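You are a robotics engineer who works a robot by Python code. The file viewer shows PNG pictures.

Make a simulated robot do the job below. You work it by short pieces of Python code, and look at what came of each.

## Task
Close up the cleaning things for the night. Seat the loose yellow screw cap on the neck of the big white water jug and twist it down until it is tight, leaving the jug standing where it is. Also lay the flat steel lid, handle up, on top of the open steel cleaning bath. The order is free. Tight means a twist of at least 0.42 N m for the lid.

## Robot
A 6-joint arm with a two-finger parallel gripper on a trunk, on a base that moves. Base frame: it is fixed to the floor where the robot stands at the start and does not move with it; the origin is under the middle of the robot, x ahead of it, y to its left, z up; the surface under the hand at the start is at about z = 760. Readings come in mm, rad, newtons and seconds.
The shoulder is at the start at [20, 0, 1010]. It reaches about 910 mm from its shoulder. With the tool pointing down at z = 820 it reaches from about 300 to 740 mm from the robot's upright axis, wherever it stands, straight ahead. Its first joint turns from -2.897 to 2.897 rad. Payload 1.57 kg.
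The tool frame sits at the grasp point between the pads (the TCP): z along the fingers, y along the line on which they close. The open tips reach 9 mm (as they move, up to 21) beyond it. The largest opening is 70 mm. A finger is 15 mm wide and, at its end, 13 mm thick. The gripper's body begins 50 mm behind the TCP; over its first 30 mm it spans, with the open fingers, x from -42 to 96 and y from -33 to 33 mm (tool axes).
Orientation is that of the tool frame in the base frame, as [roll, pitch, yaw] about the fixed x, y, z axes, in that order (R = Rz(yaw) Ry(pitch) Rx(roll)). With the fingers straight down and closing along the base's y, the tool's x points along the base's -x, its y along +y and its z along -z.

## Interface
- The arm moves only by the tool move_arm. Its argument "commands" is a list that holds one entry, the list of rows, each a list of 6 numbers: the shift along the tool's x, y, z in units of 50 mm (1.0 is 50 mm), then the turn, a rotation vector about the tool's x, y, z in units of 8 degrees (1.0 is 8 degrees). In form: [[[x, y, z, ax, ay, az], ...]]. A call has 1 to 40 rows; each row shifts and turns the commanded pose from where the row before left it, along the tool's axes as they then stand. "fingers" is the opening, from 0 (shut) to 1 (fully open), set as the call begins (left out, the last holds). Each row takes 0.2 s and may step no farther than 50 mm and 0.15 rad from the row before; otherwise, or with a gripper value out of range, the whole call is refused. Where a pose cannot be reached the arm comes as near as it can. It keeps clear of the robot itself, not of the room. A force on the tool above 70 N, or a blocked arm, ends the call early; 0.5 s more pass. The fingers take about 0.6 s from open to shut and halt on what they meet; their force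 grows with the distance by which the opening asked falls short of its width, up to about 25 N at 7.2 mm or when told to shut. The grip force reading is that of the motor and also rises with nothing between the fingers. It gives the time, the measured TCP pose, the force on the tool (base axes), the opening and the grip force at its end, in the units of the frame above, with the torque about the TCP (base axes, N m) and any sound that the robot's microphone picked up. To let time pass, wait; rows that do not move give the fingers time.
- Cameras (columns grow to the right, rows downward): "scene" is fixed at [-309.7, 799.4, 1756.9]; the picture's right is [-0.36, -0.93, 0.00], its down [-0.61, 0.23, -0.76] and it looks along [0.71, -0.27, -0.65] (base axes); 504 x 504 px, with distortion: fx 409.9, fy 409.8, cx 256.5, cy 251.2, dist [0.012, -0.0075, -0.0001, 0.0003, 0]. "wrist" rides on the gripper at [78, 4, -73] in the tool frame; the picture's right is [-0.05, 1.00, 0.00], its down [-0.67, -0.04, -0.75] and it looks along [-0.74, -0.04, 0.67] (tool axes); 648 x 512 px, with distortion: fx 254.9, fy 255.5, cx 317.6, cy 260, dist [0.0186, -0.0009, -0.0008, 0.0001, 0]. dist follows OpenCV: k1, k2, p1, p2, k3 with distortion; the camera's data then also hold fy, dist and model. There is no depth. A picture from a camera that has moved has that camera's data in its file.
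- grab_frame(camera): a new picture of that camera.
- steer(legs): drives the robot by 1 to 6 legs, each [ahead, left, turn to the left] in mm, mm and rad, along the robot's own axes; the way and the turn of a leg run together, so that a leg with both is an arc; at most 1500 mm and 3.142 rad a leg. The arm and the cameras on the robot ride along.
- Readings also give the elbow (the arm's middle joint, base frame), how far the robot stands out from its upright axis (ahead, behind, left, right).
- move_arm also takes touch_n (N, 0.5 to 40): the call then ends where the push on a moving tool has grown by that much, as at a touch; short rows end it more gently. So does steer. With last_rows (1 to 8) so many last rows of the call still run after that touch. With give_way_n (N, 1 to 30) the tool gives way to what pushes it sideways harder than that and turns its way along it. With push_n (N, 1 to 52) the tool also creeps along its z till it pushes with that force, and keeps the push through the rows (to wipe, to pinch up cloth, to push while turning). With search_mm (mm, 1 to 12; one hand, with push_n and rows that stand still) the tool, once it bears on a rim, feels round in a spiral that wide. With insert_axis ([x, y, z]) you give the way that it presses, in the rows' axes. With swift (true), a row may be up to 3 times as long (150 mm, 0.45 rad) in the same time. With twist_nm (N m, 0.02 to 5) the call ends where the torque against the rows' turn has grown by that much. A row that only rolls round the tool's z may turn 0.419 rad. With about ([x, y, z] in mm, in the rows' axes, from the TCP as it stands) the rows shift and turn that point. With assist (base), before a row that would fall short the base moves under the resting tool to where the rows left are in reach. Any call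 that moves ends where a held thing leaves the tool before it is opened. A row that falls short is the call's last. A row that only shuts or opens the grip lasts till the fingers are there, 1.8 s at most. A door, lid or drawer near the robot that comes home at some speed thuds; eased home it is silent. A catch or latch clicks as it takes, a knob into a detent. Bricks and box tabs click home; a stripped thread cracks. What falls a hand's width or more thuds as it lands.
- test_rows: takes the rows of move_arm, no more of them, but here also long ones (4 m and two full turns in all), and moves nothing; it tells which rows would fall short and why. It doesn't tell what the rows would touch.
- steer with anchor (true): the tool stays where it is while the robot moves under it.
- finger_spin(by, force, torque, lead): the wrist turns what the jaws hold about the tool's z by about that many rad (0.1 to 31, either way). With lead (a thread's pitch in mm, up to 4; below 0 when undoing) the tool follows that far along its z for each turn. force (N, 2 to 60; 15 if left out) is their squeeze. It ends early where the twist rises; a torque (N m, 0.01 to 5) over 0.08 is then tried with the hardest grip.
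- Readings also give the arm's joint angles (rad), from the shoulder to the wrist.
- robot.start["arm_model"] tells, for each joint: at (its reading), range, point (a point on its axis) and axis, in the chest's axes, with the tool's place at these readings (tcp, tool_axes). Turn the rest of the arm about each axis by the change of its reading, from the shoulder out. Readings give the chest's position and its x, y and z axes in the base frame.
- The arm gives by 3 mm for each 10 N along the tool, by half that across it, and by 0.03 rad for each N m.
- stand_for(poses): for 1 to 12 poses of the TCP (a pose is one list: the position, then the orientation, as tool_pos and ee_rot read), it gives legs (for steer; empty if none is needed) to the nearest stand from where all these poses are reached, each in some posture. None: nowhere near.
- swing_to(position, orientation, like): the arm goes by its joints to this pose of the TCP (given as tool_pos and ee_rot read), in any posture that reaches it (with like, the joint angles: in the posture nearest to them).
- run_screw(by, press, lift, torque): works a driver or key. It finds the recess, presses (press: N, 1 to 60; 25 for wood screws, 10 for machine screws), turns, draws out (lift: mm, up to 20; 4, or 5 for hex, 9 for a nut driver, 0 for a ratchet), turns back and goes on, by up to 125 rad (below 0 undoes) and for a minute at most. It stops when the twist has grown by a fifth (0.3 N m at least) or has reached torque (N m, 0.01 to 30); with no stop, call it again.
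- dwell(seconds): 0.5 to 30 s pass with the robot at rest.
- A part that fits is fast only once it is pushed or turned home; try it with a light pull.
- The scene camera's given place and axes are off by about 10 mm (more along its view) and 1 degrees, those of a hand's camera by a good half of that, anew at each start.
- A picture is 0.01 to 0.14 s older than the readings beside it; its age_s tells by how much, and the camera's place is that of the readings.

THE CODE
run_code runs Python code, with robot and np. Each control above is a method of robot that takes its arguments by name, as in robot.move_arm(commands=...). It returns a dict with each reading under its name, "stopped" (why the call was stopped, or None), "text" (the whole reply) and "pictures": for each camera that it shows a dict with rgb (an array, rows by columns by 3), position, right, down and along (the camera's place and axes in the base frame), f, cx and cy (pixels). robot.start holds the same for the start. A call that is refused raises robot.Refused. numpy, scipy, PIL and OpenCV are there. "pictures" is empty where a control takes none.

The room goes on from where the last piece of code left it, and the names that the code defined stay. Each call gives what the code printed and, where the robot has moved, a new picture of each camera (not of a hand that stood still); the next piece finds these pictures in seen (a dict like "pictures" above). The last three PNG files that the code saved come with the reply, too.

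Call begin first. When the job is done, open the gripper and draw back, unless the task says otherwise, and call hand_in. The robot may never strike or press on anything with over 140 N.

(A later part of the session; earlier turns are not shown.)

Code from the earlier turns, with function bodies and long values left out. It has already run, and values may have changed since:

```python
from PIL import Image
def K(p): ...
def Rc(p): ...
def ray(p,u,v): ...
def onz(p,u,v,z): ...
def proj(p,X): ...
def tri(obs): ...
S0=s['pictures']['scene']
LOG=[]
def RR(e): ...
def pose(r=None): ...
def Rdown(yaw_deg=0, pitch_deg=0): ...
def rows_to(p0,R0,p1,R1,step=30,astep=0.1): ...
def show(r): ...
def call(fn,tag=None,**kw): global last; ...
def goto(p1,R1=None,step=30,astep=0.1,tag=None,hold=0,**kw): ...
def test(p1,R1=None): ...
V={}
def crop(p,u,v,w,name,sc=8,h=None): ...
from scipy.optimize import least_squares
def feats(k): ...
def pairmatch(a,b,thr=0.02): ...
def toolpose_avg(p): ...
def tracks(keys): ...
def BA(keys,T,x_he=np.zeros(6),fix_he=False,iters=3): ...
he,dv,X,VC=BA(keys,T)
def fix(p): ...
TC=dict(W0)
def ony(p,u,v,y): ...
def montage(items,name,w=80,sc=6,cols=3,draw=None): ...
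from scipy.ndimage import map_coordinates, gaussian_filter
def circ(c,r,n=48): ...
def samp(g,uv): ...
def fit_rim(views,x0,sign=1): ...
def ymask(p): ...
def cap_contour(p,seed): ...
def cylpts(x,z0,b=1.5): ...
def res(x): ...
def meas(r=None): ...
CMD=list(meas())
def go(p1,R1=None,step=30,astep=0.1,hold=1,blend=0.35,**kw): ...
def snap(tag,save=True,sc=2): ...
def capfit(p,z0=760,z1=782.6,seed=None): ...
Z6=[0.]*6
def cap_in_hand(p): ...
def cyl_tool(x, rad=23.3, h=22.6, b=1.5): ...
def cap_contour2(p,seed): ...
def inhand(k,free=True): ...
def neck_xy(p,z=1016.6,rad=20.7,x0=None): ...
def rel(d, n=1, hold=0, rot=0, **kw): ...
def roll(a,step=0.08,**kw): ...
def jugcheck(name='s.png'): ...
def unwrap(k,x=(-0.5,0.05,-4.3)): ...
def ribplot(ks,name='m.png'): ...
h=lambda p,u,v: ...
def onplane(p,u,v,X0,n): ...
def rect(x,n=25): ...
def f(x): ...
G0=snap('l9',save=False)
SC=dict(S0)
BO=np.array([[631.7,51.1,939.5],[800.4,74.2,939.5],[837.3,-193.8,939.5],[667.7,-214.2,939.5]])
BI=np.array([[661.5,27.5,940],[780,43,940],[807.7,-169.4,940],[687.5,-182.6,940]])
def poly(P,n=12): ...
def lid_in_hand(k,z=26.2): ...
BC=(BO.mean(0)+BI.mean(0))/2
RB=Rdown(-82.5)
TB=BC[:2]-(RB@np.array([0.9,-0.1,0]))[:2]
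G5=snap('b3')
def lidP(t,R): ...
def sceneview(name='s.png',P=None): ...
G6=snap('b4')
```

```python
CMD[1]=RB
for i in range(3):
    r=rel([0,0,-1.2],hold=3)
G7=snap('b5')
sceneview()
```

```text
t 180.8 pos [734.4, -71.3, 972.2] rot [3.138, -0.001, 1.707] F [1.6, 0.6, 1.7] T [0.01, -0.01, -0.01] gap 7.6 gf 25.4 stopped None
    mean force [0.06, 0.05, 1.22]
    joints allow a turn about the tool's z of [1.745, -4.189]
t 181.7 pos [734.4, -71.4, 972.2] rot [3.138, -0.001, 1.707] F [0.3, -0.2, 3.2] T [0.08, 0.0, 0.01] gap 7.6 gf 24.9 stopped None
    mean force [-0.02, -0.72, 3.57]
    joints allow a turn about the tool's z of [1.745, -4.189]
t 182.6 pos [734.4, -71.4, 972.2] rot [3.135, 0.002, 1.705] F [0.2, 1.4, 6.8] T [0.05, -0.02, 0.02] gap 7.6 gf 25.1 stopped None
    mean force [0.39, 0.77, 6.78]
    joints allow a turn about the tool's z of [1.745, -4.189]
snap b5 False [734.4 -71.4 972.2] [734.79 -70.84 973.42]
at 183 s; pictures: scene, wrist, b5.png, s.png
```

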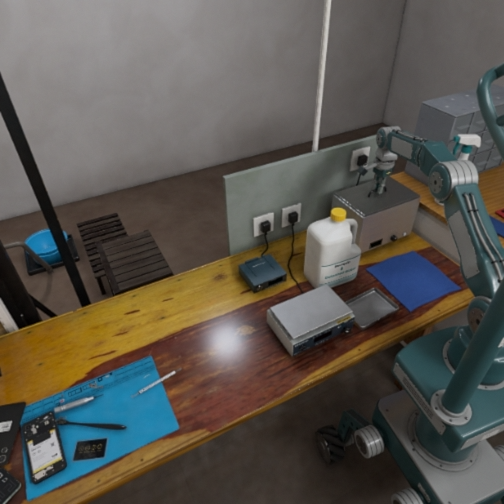

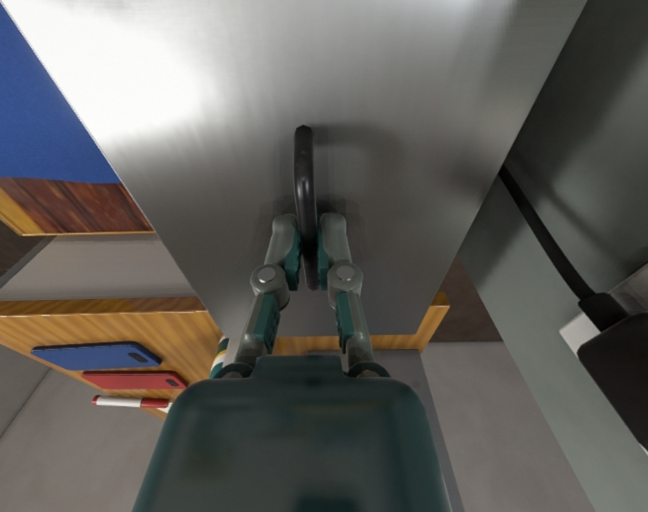

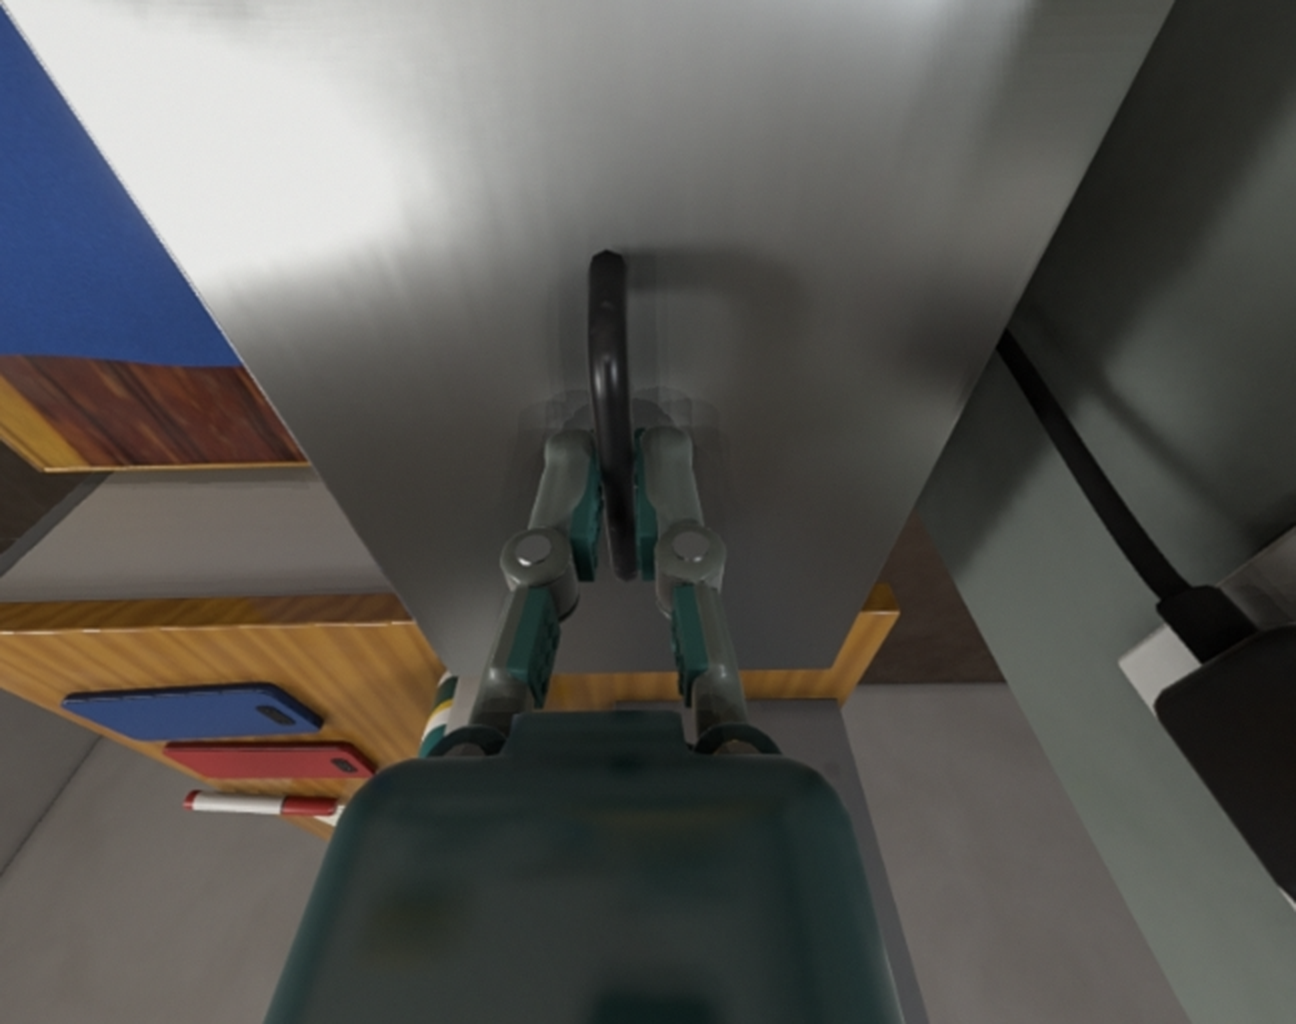

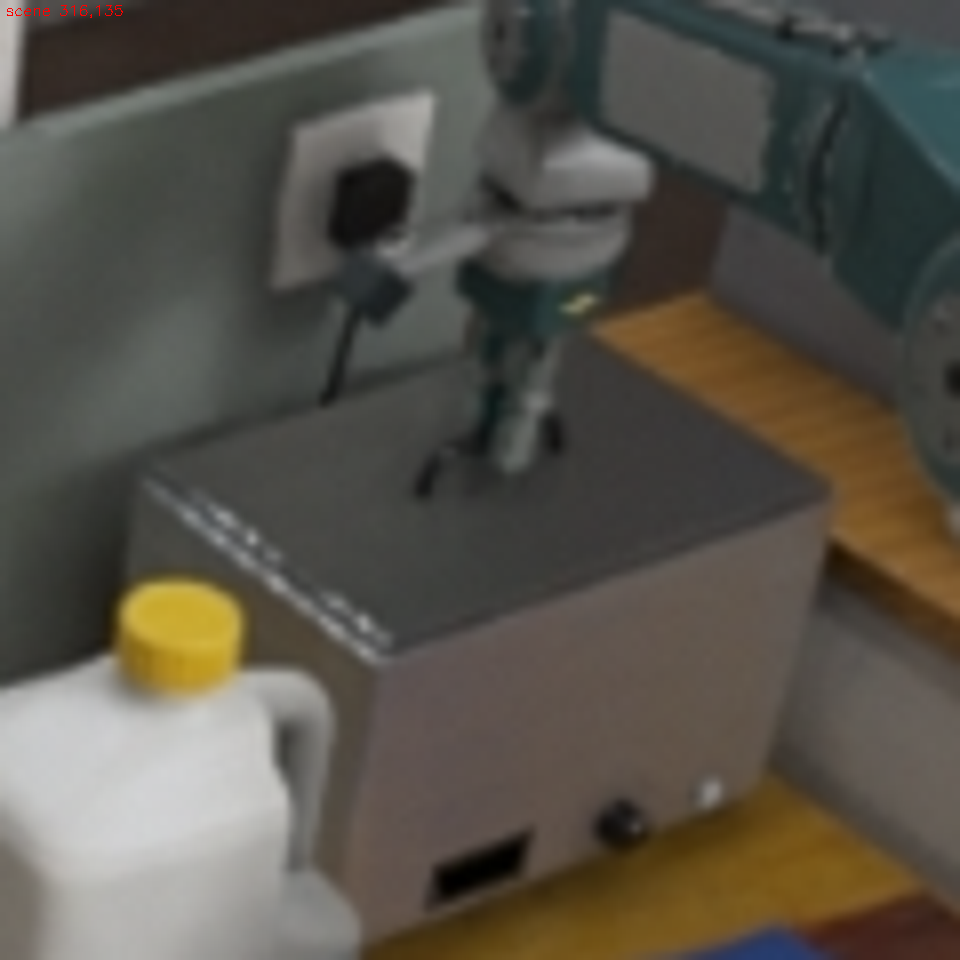

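```python
r=rel([0,0,2.6],n=2,hold=2)
r=call('move_arm',commands=[[Z6]*4],fingers=0.5)
CMD[0]=pose()[0]
r=go([733,-71.4,1025],RB,step=8,hold=0)
r=go([620,-85,1080],Rdown(7.5),hold=2,fingers=1.0)
E1=snap('e1')
test([560,-92,945],Rdown(7.5,35))
```

```text
t 183.5 pos [734.0, -71.1, 972.2] rot [3.14, 0.0, 1.705] F [1.0, 1.6, 1.2] T [0.0, 0.01, -0.04] gap 7.6 gf 24.9 stopped None
    mean force [0.51, 0.15, 1.57]
    joints allow a turn about the tool's z of [1.745, -4.189]
t 185.6 pos [734.8, -71.1, 973.8] rot [-3.141, 0.0, 1.705] F [0.2, 0.1, -0.4] T [0.0, -0.01, 0.01] gap 35.1 gf 0.1 stopped None
    mean force [0.1, -0.13, -0.08]
    joints allow a turn about the tool's z of [1.745, -4.189]
t 187.3 pos [733.8, -72.8, 1021.9] rot [3.14, 0.0, 1.705] F [0.0, -0.3, 0.1] T [0.0, 0.0, -0.03] gap 35.1 gf 0.0 stopped None
    joints allow a turn about the tool's z of [1.745, -4.189]
   meas [ 733.8  -72.8 1021.9] err [ 0.8 -1.4 -3.1] tilt(deg) [0.09 0.01]
t 191.0 pos [619.5, -84.4, 1078.9] rot [3.141, 0.003, -3.014] F [-0.4, -0.1, -0.6] T [-0.02, 0.03, 0.04] gap 69.5 gf 0.1 stopped None
    mean force [-0.23, -0.15, -0.18]
    joints allow a turn about the tool's z of [3.316, -2.618]
   meas [ 619.5  -84.4 1078.9] err [-0.5  0.6 -1.1] tilt(deg) [0.17 0.06]
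snap e1 False [ 619.5  -84.4 1078.9] [ 618.81  -84.48 1079.31]
every row is in reach
at 191 s; pictures: scene, wrist, e1.png
```

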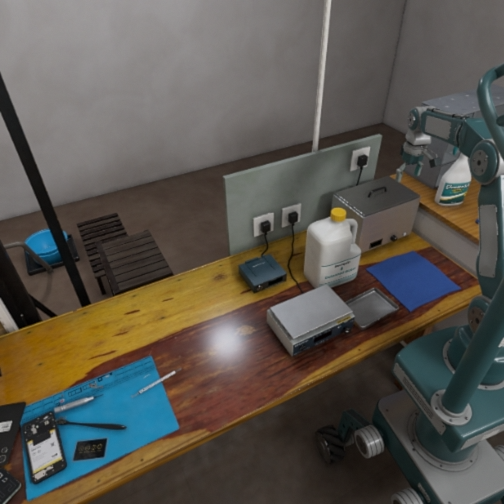

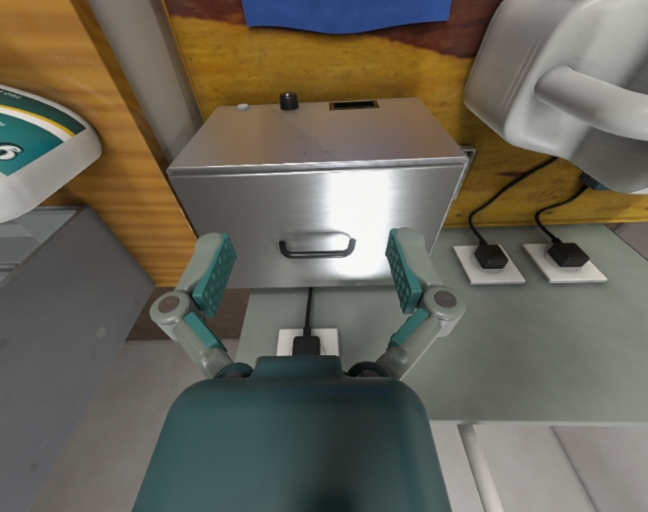

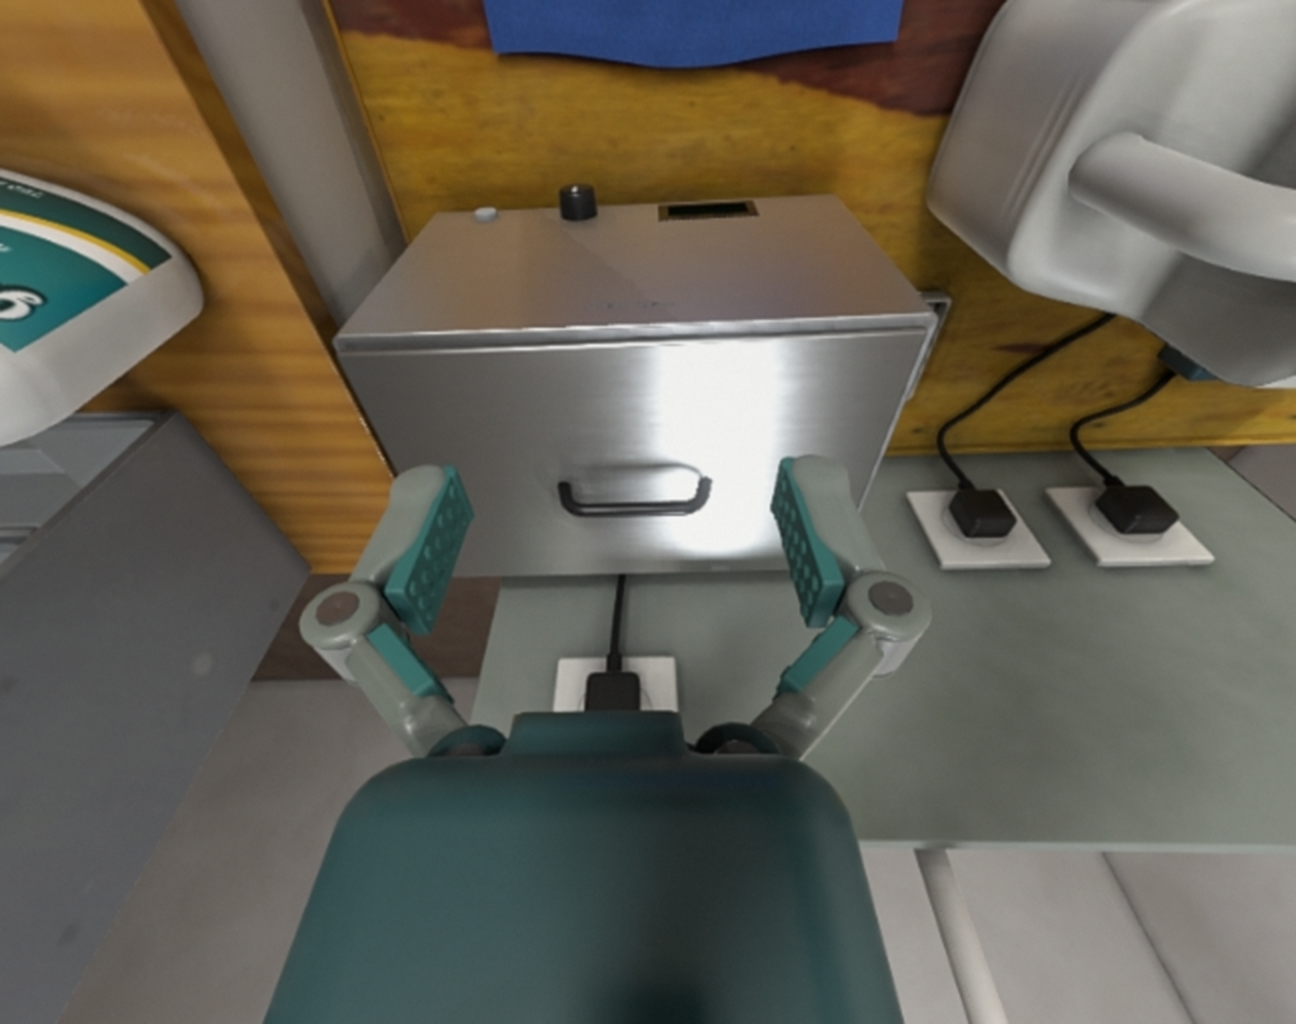

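```python
r=go([560,-92,1020],Rdown(7.5,20),hold=0)
r=go([580,-90,925],Rdown(7.5,35),step=15,hold=2)
E2=snap('e2');print(E2['position'])
u,v=proj(E2,[650,-82,942])[0];crop(E2,u,v,400,'m.png',sc=4,h=100)
```

```text
t 192.4 pos [558.7, -90.6, 1020.4] rot [-3.137, 0.345, -3.006] F [-0.7, 0.2, 0.2] T [-0.02, -0.01, 0.0] gap 69.5 gf 0.1 stopped None
    joints allow a turn about the tool's z of [3.491, -2.269]
   meas [ 558.7  -90.6 1020.4] err [-1.3  1.4  0.4] tilt(deg) [19.23  2.36]
t 194.4 pos [582.4, -91.7, 923.5] rot [-3.139, 0.611, -3.007] F [0.2, 0.1, 0.1] T [0.0, 0.03, 0.03] gap 69.5 gf 0.0 stopped None
    mean force [-0.19, 0.58, -0.01]
    joints allow a turn about the tool's z of [4.538, -1.396]
   meas [582.4 -91.7 923.5] err [ 2.4 -1.7 -1.5] tilt(deg) [32.59  4.26]
snap e2 False [582.4 -91.7 923.5] [581.86 -91.44 923.45]
[472.52 -97.55 942.27]
m.png origin 116 245 scale 4
at 194 s; pictures: scene, wrist, e2.png, m.png
```

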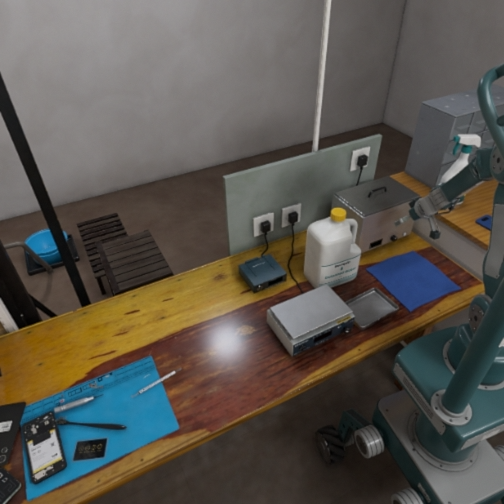

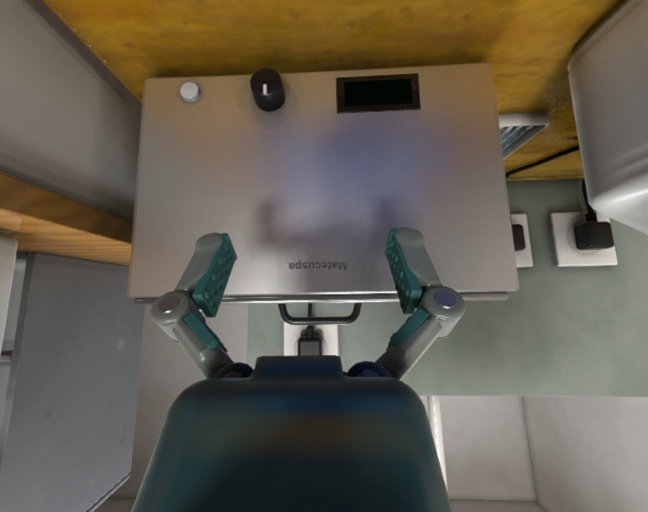

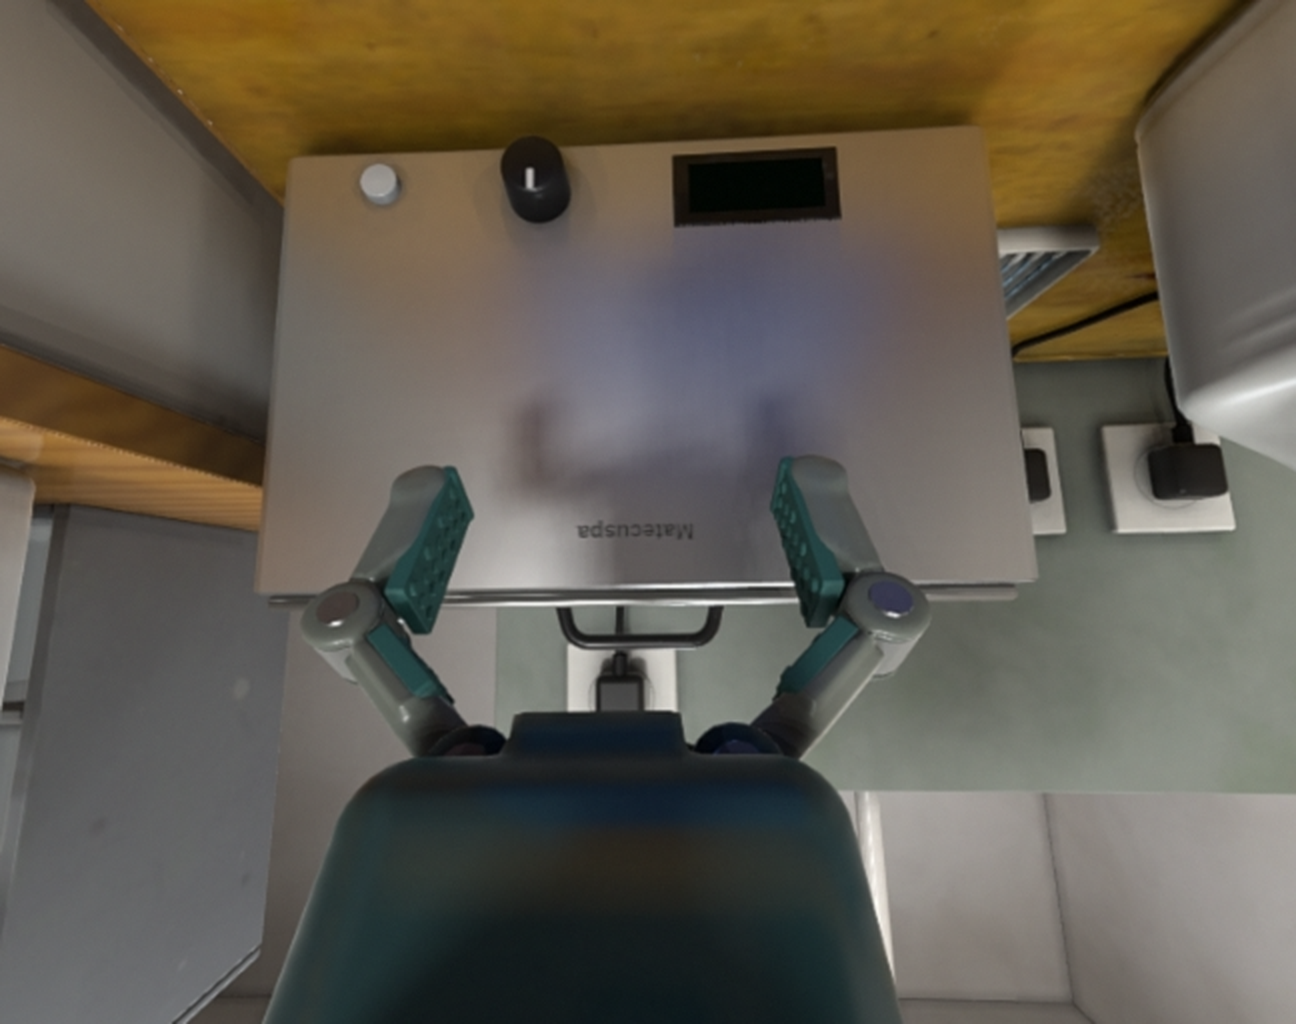

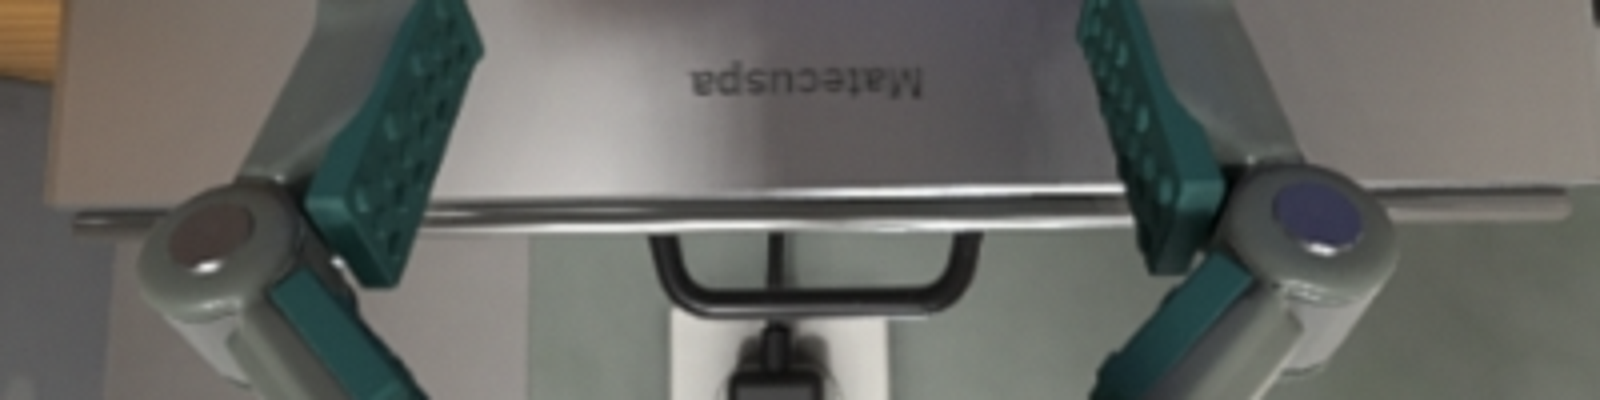

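```python
r=go([520,-90,1050],Rdown(7.5,20),hold=0)
r=go([480,60,1170],Rdown(7,0),hold=2)
E3=snap('e3')
sc=robot.grab_frame(camera='scene')['pictures']['scene']
ims=[np.array(Image.fromarray(q['rgb']).crop((0,120,504,504)).resize((1008,768),Image.BICUBIC)) for q in(S0,sc)]
Image.fromarray(np.vstack(ims)).save('m.png');jugcheck()
print([ (r_['t'],k,r_[k]) for _,r_ in LOG for k in r_ if 'sound' in k or 'hear' in k or 'micro' in k])
```

```text
t 196.5 pos [519.2, -90.0, 1047.9] rot [-3.139, 0.35, -3.012] F [0.3, -1.0, 1.2] T [-0.01, 0.02, 0.02] gap 69.5 gf 0.0 stopped None
    joints allow a turn about the tool's z of [3.491, -2.269]
   meas [ 519.2  -90.  1047.9] err [-0.8  0.  -2.1] tilt(deg) [19.5   2.39]
t 199.1 pos [481.9, 59.4, 1170.4] rot [3.14, -0.001, -3.017] F [-0.2, -0.5, 0.0] T [0.03, -0.02, 0.0] gap 69.5 gf 0.0 stopped None
    mean force [-0.2, 0.23, 0.29]
    joints allow a turn about the tool's z of [2.967, -2.793]
   meas [ 481.9   59.4 1170.4] err [ 1.9 -0.6  0.4] tilt(deg) [-0.07  0.08]
snap e3 False [ 481.9   59.4 1170.4] [ 481.68   59.47 1170.69]
[]
at 199 s; pictures: scene, wrist, e3.png, m.png, s.png
```

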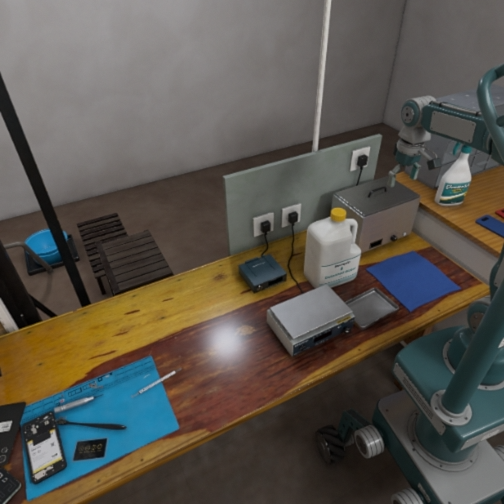

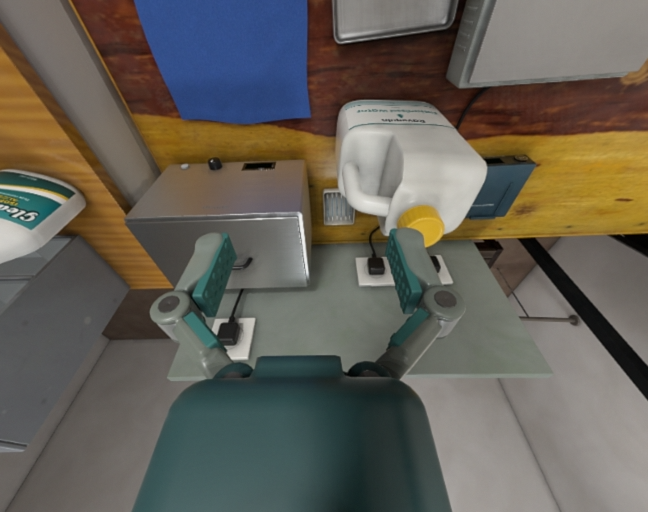

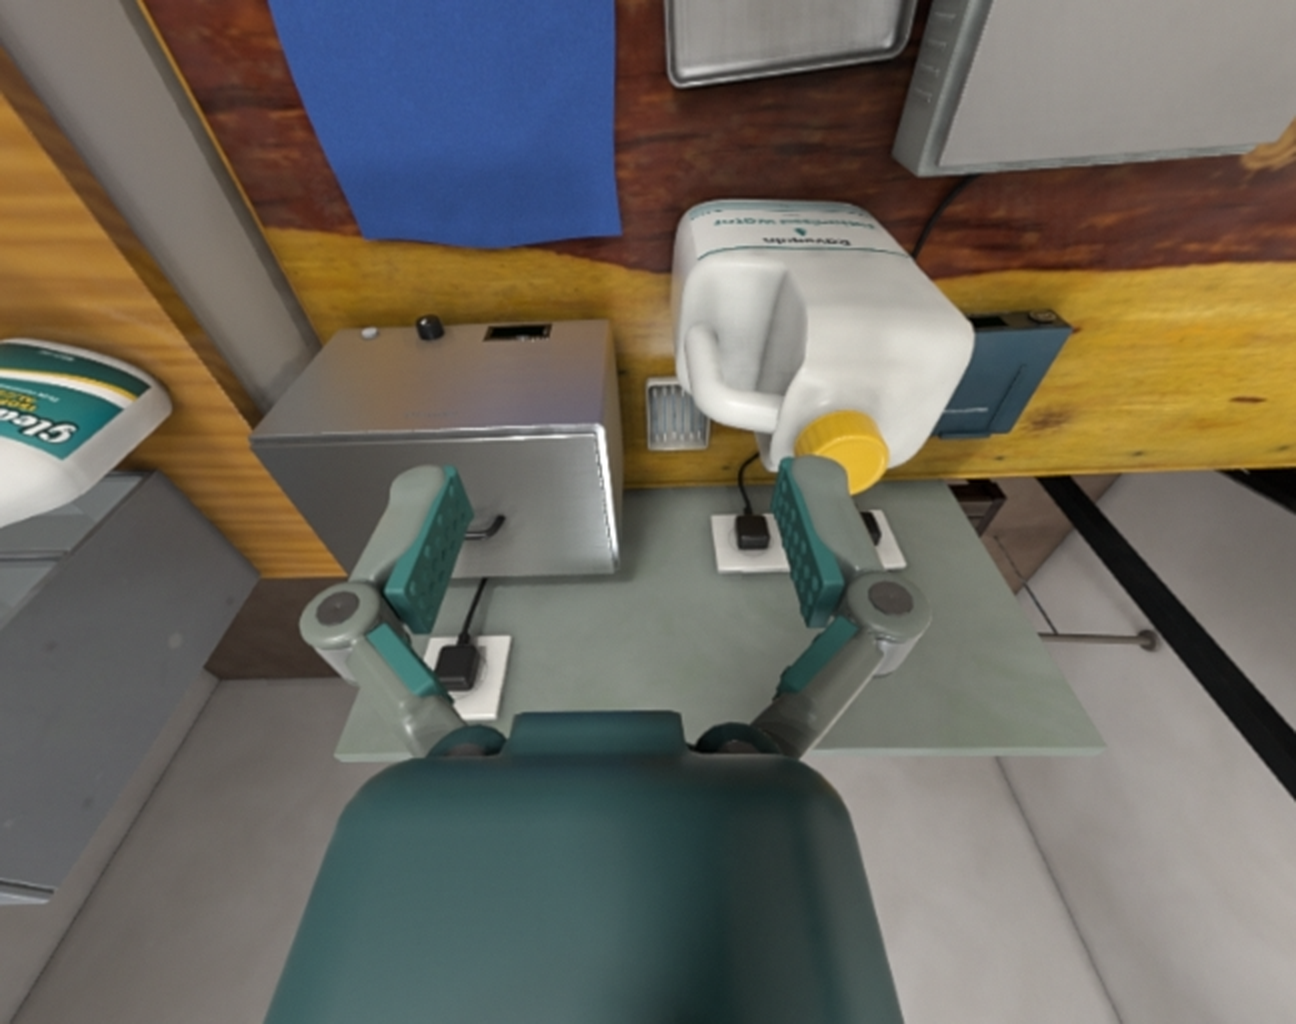

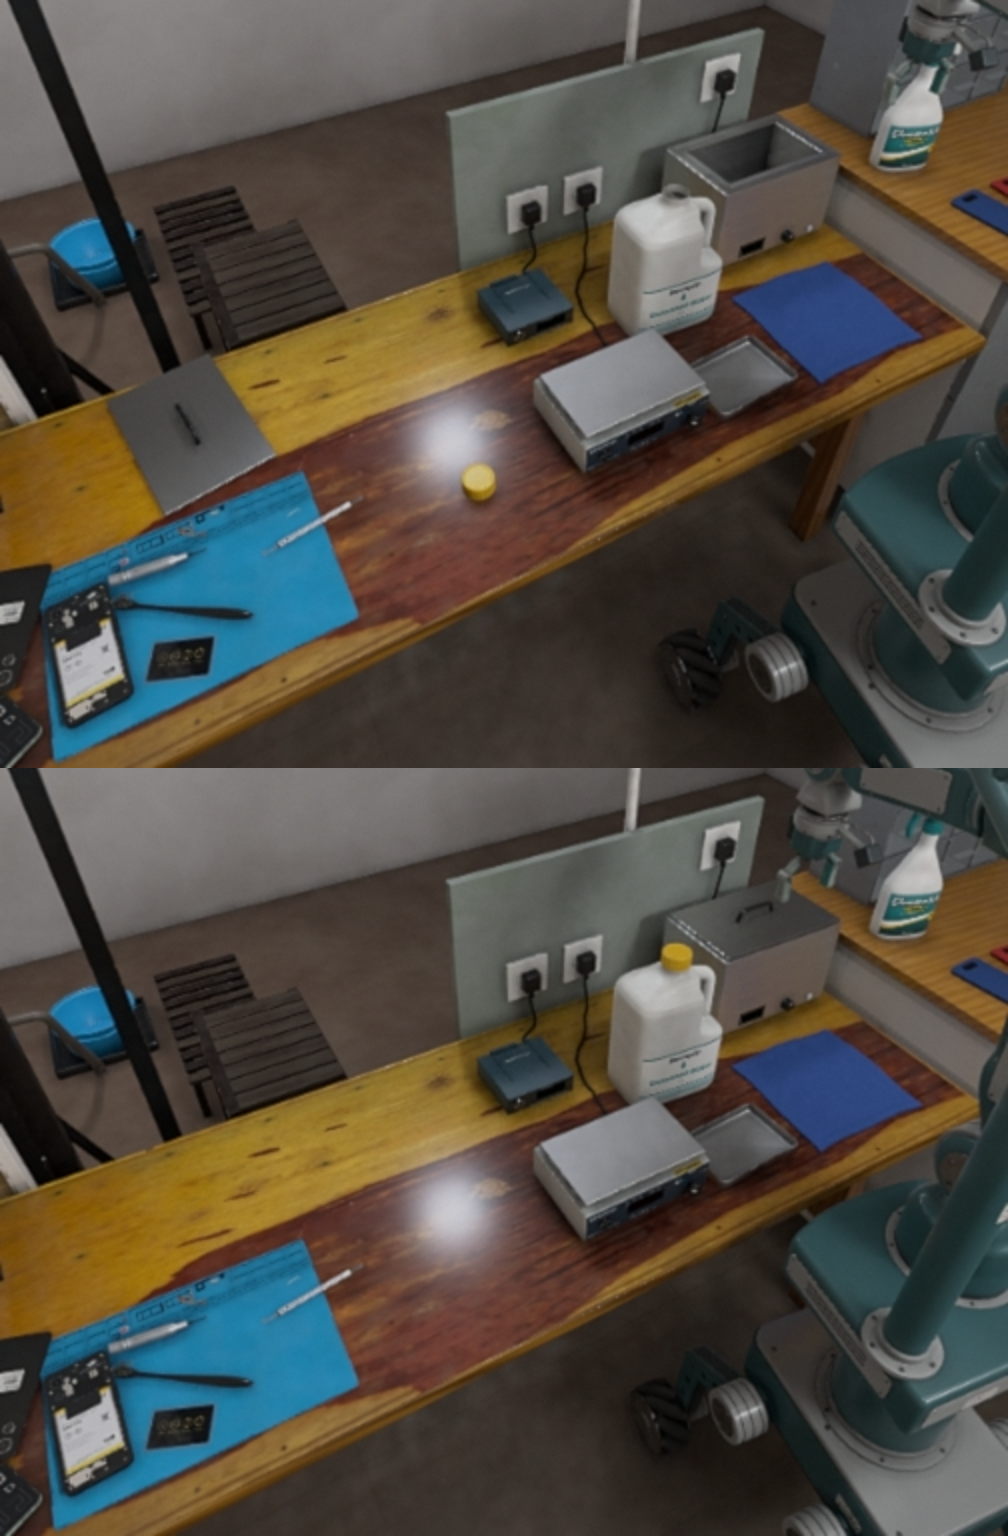

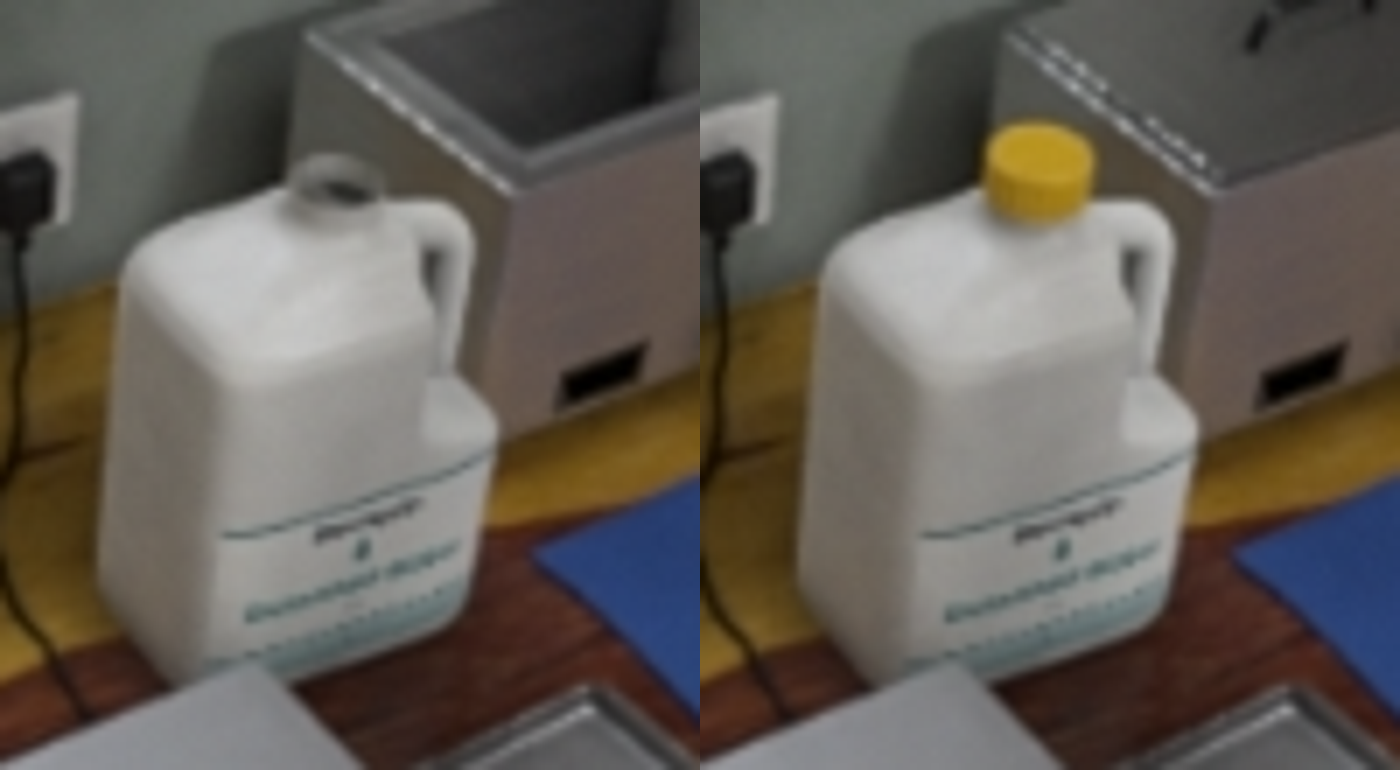

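Request:
hand_in()

```text
Handed in.
```

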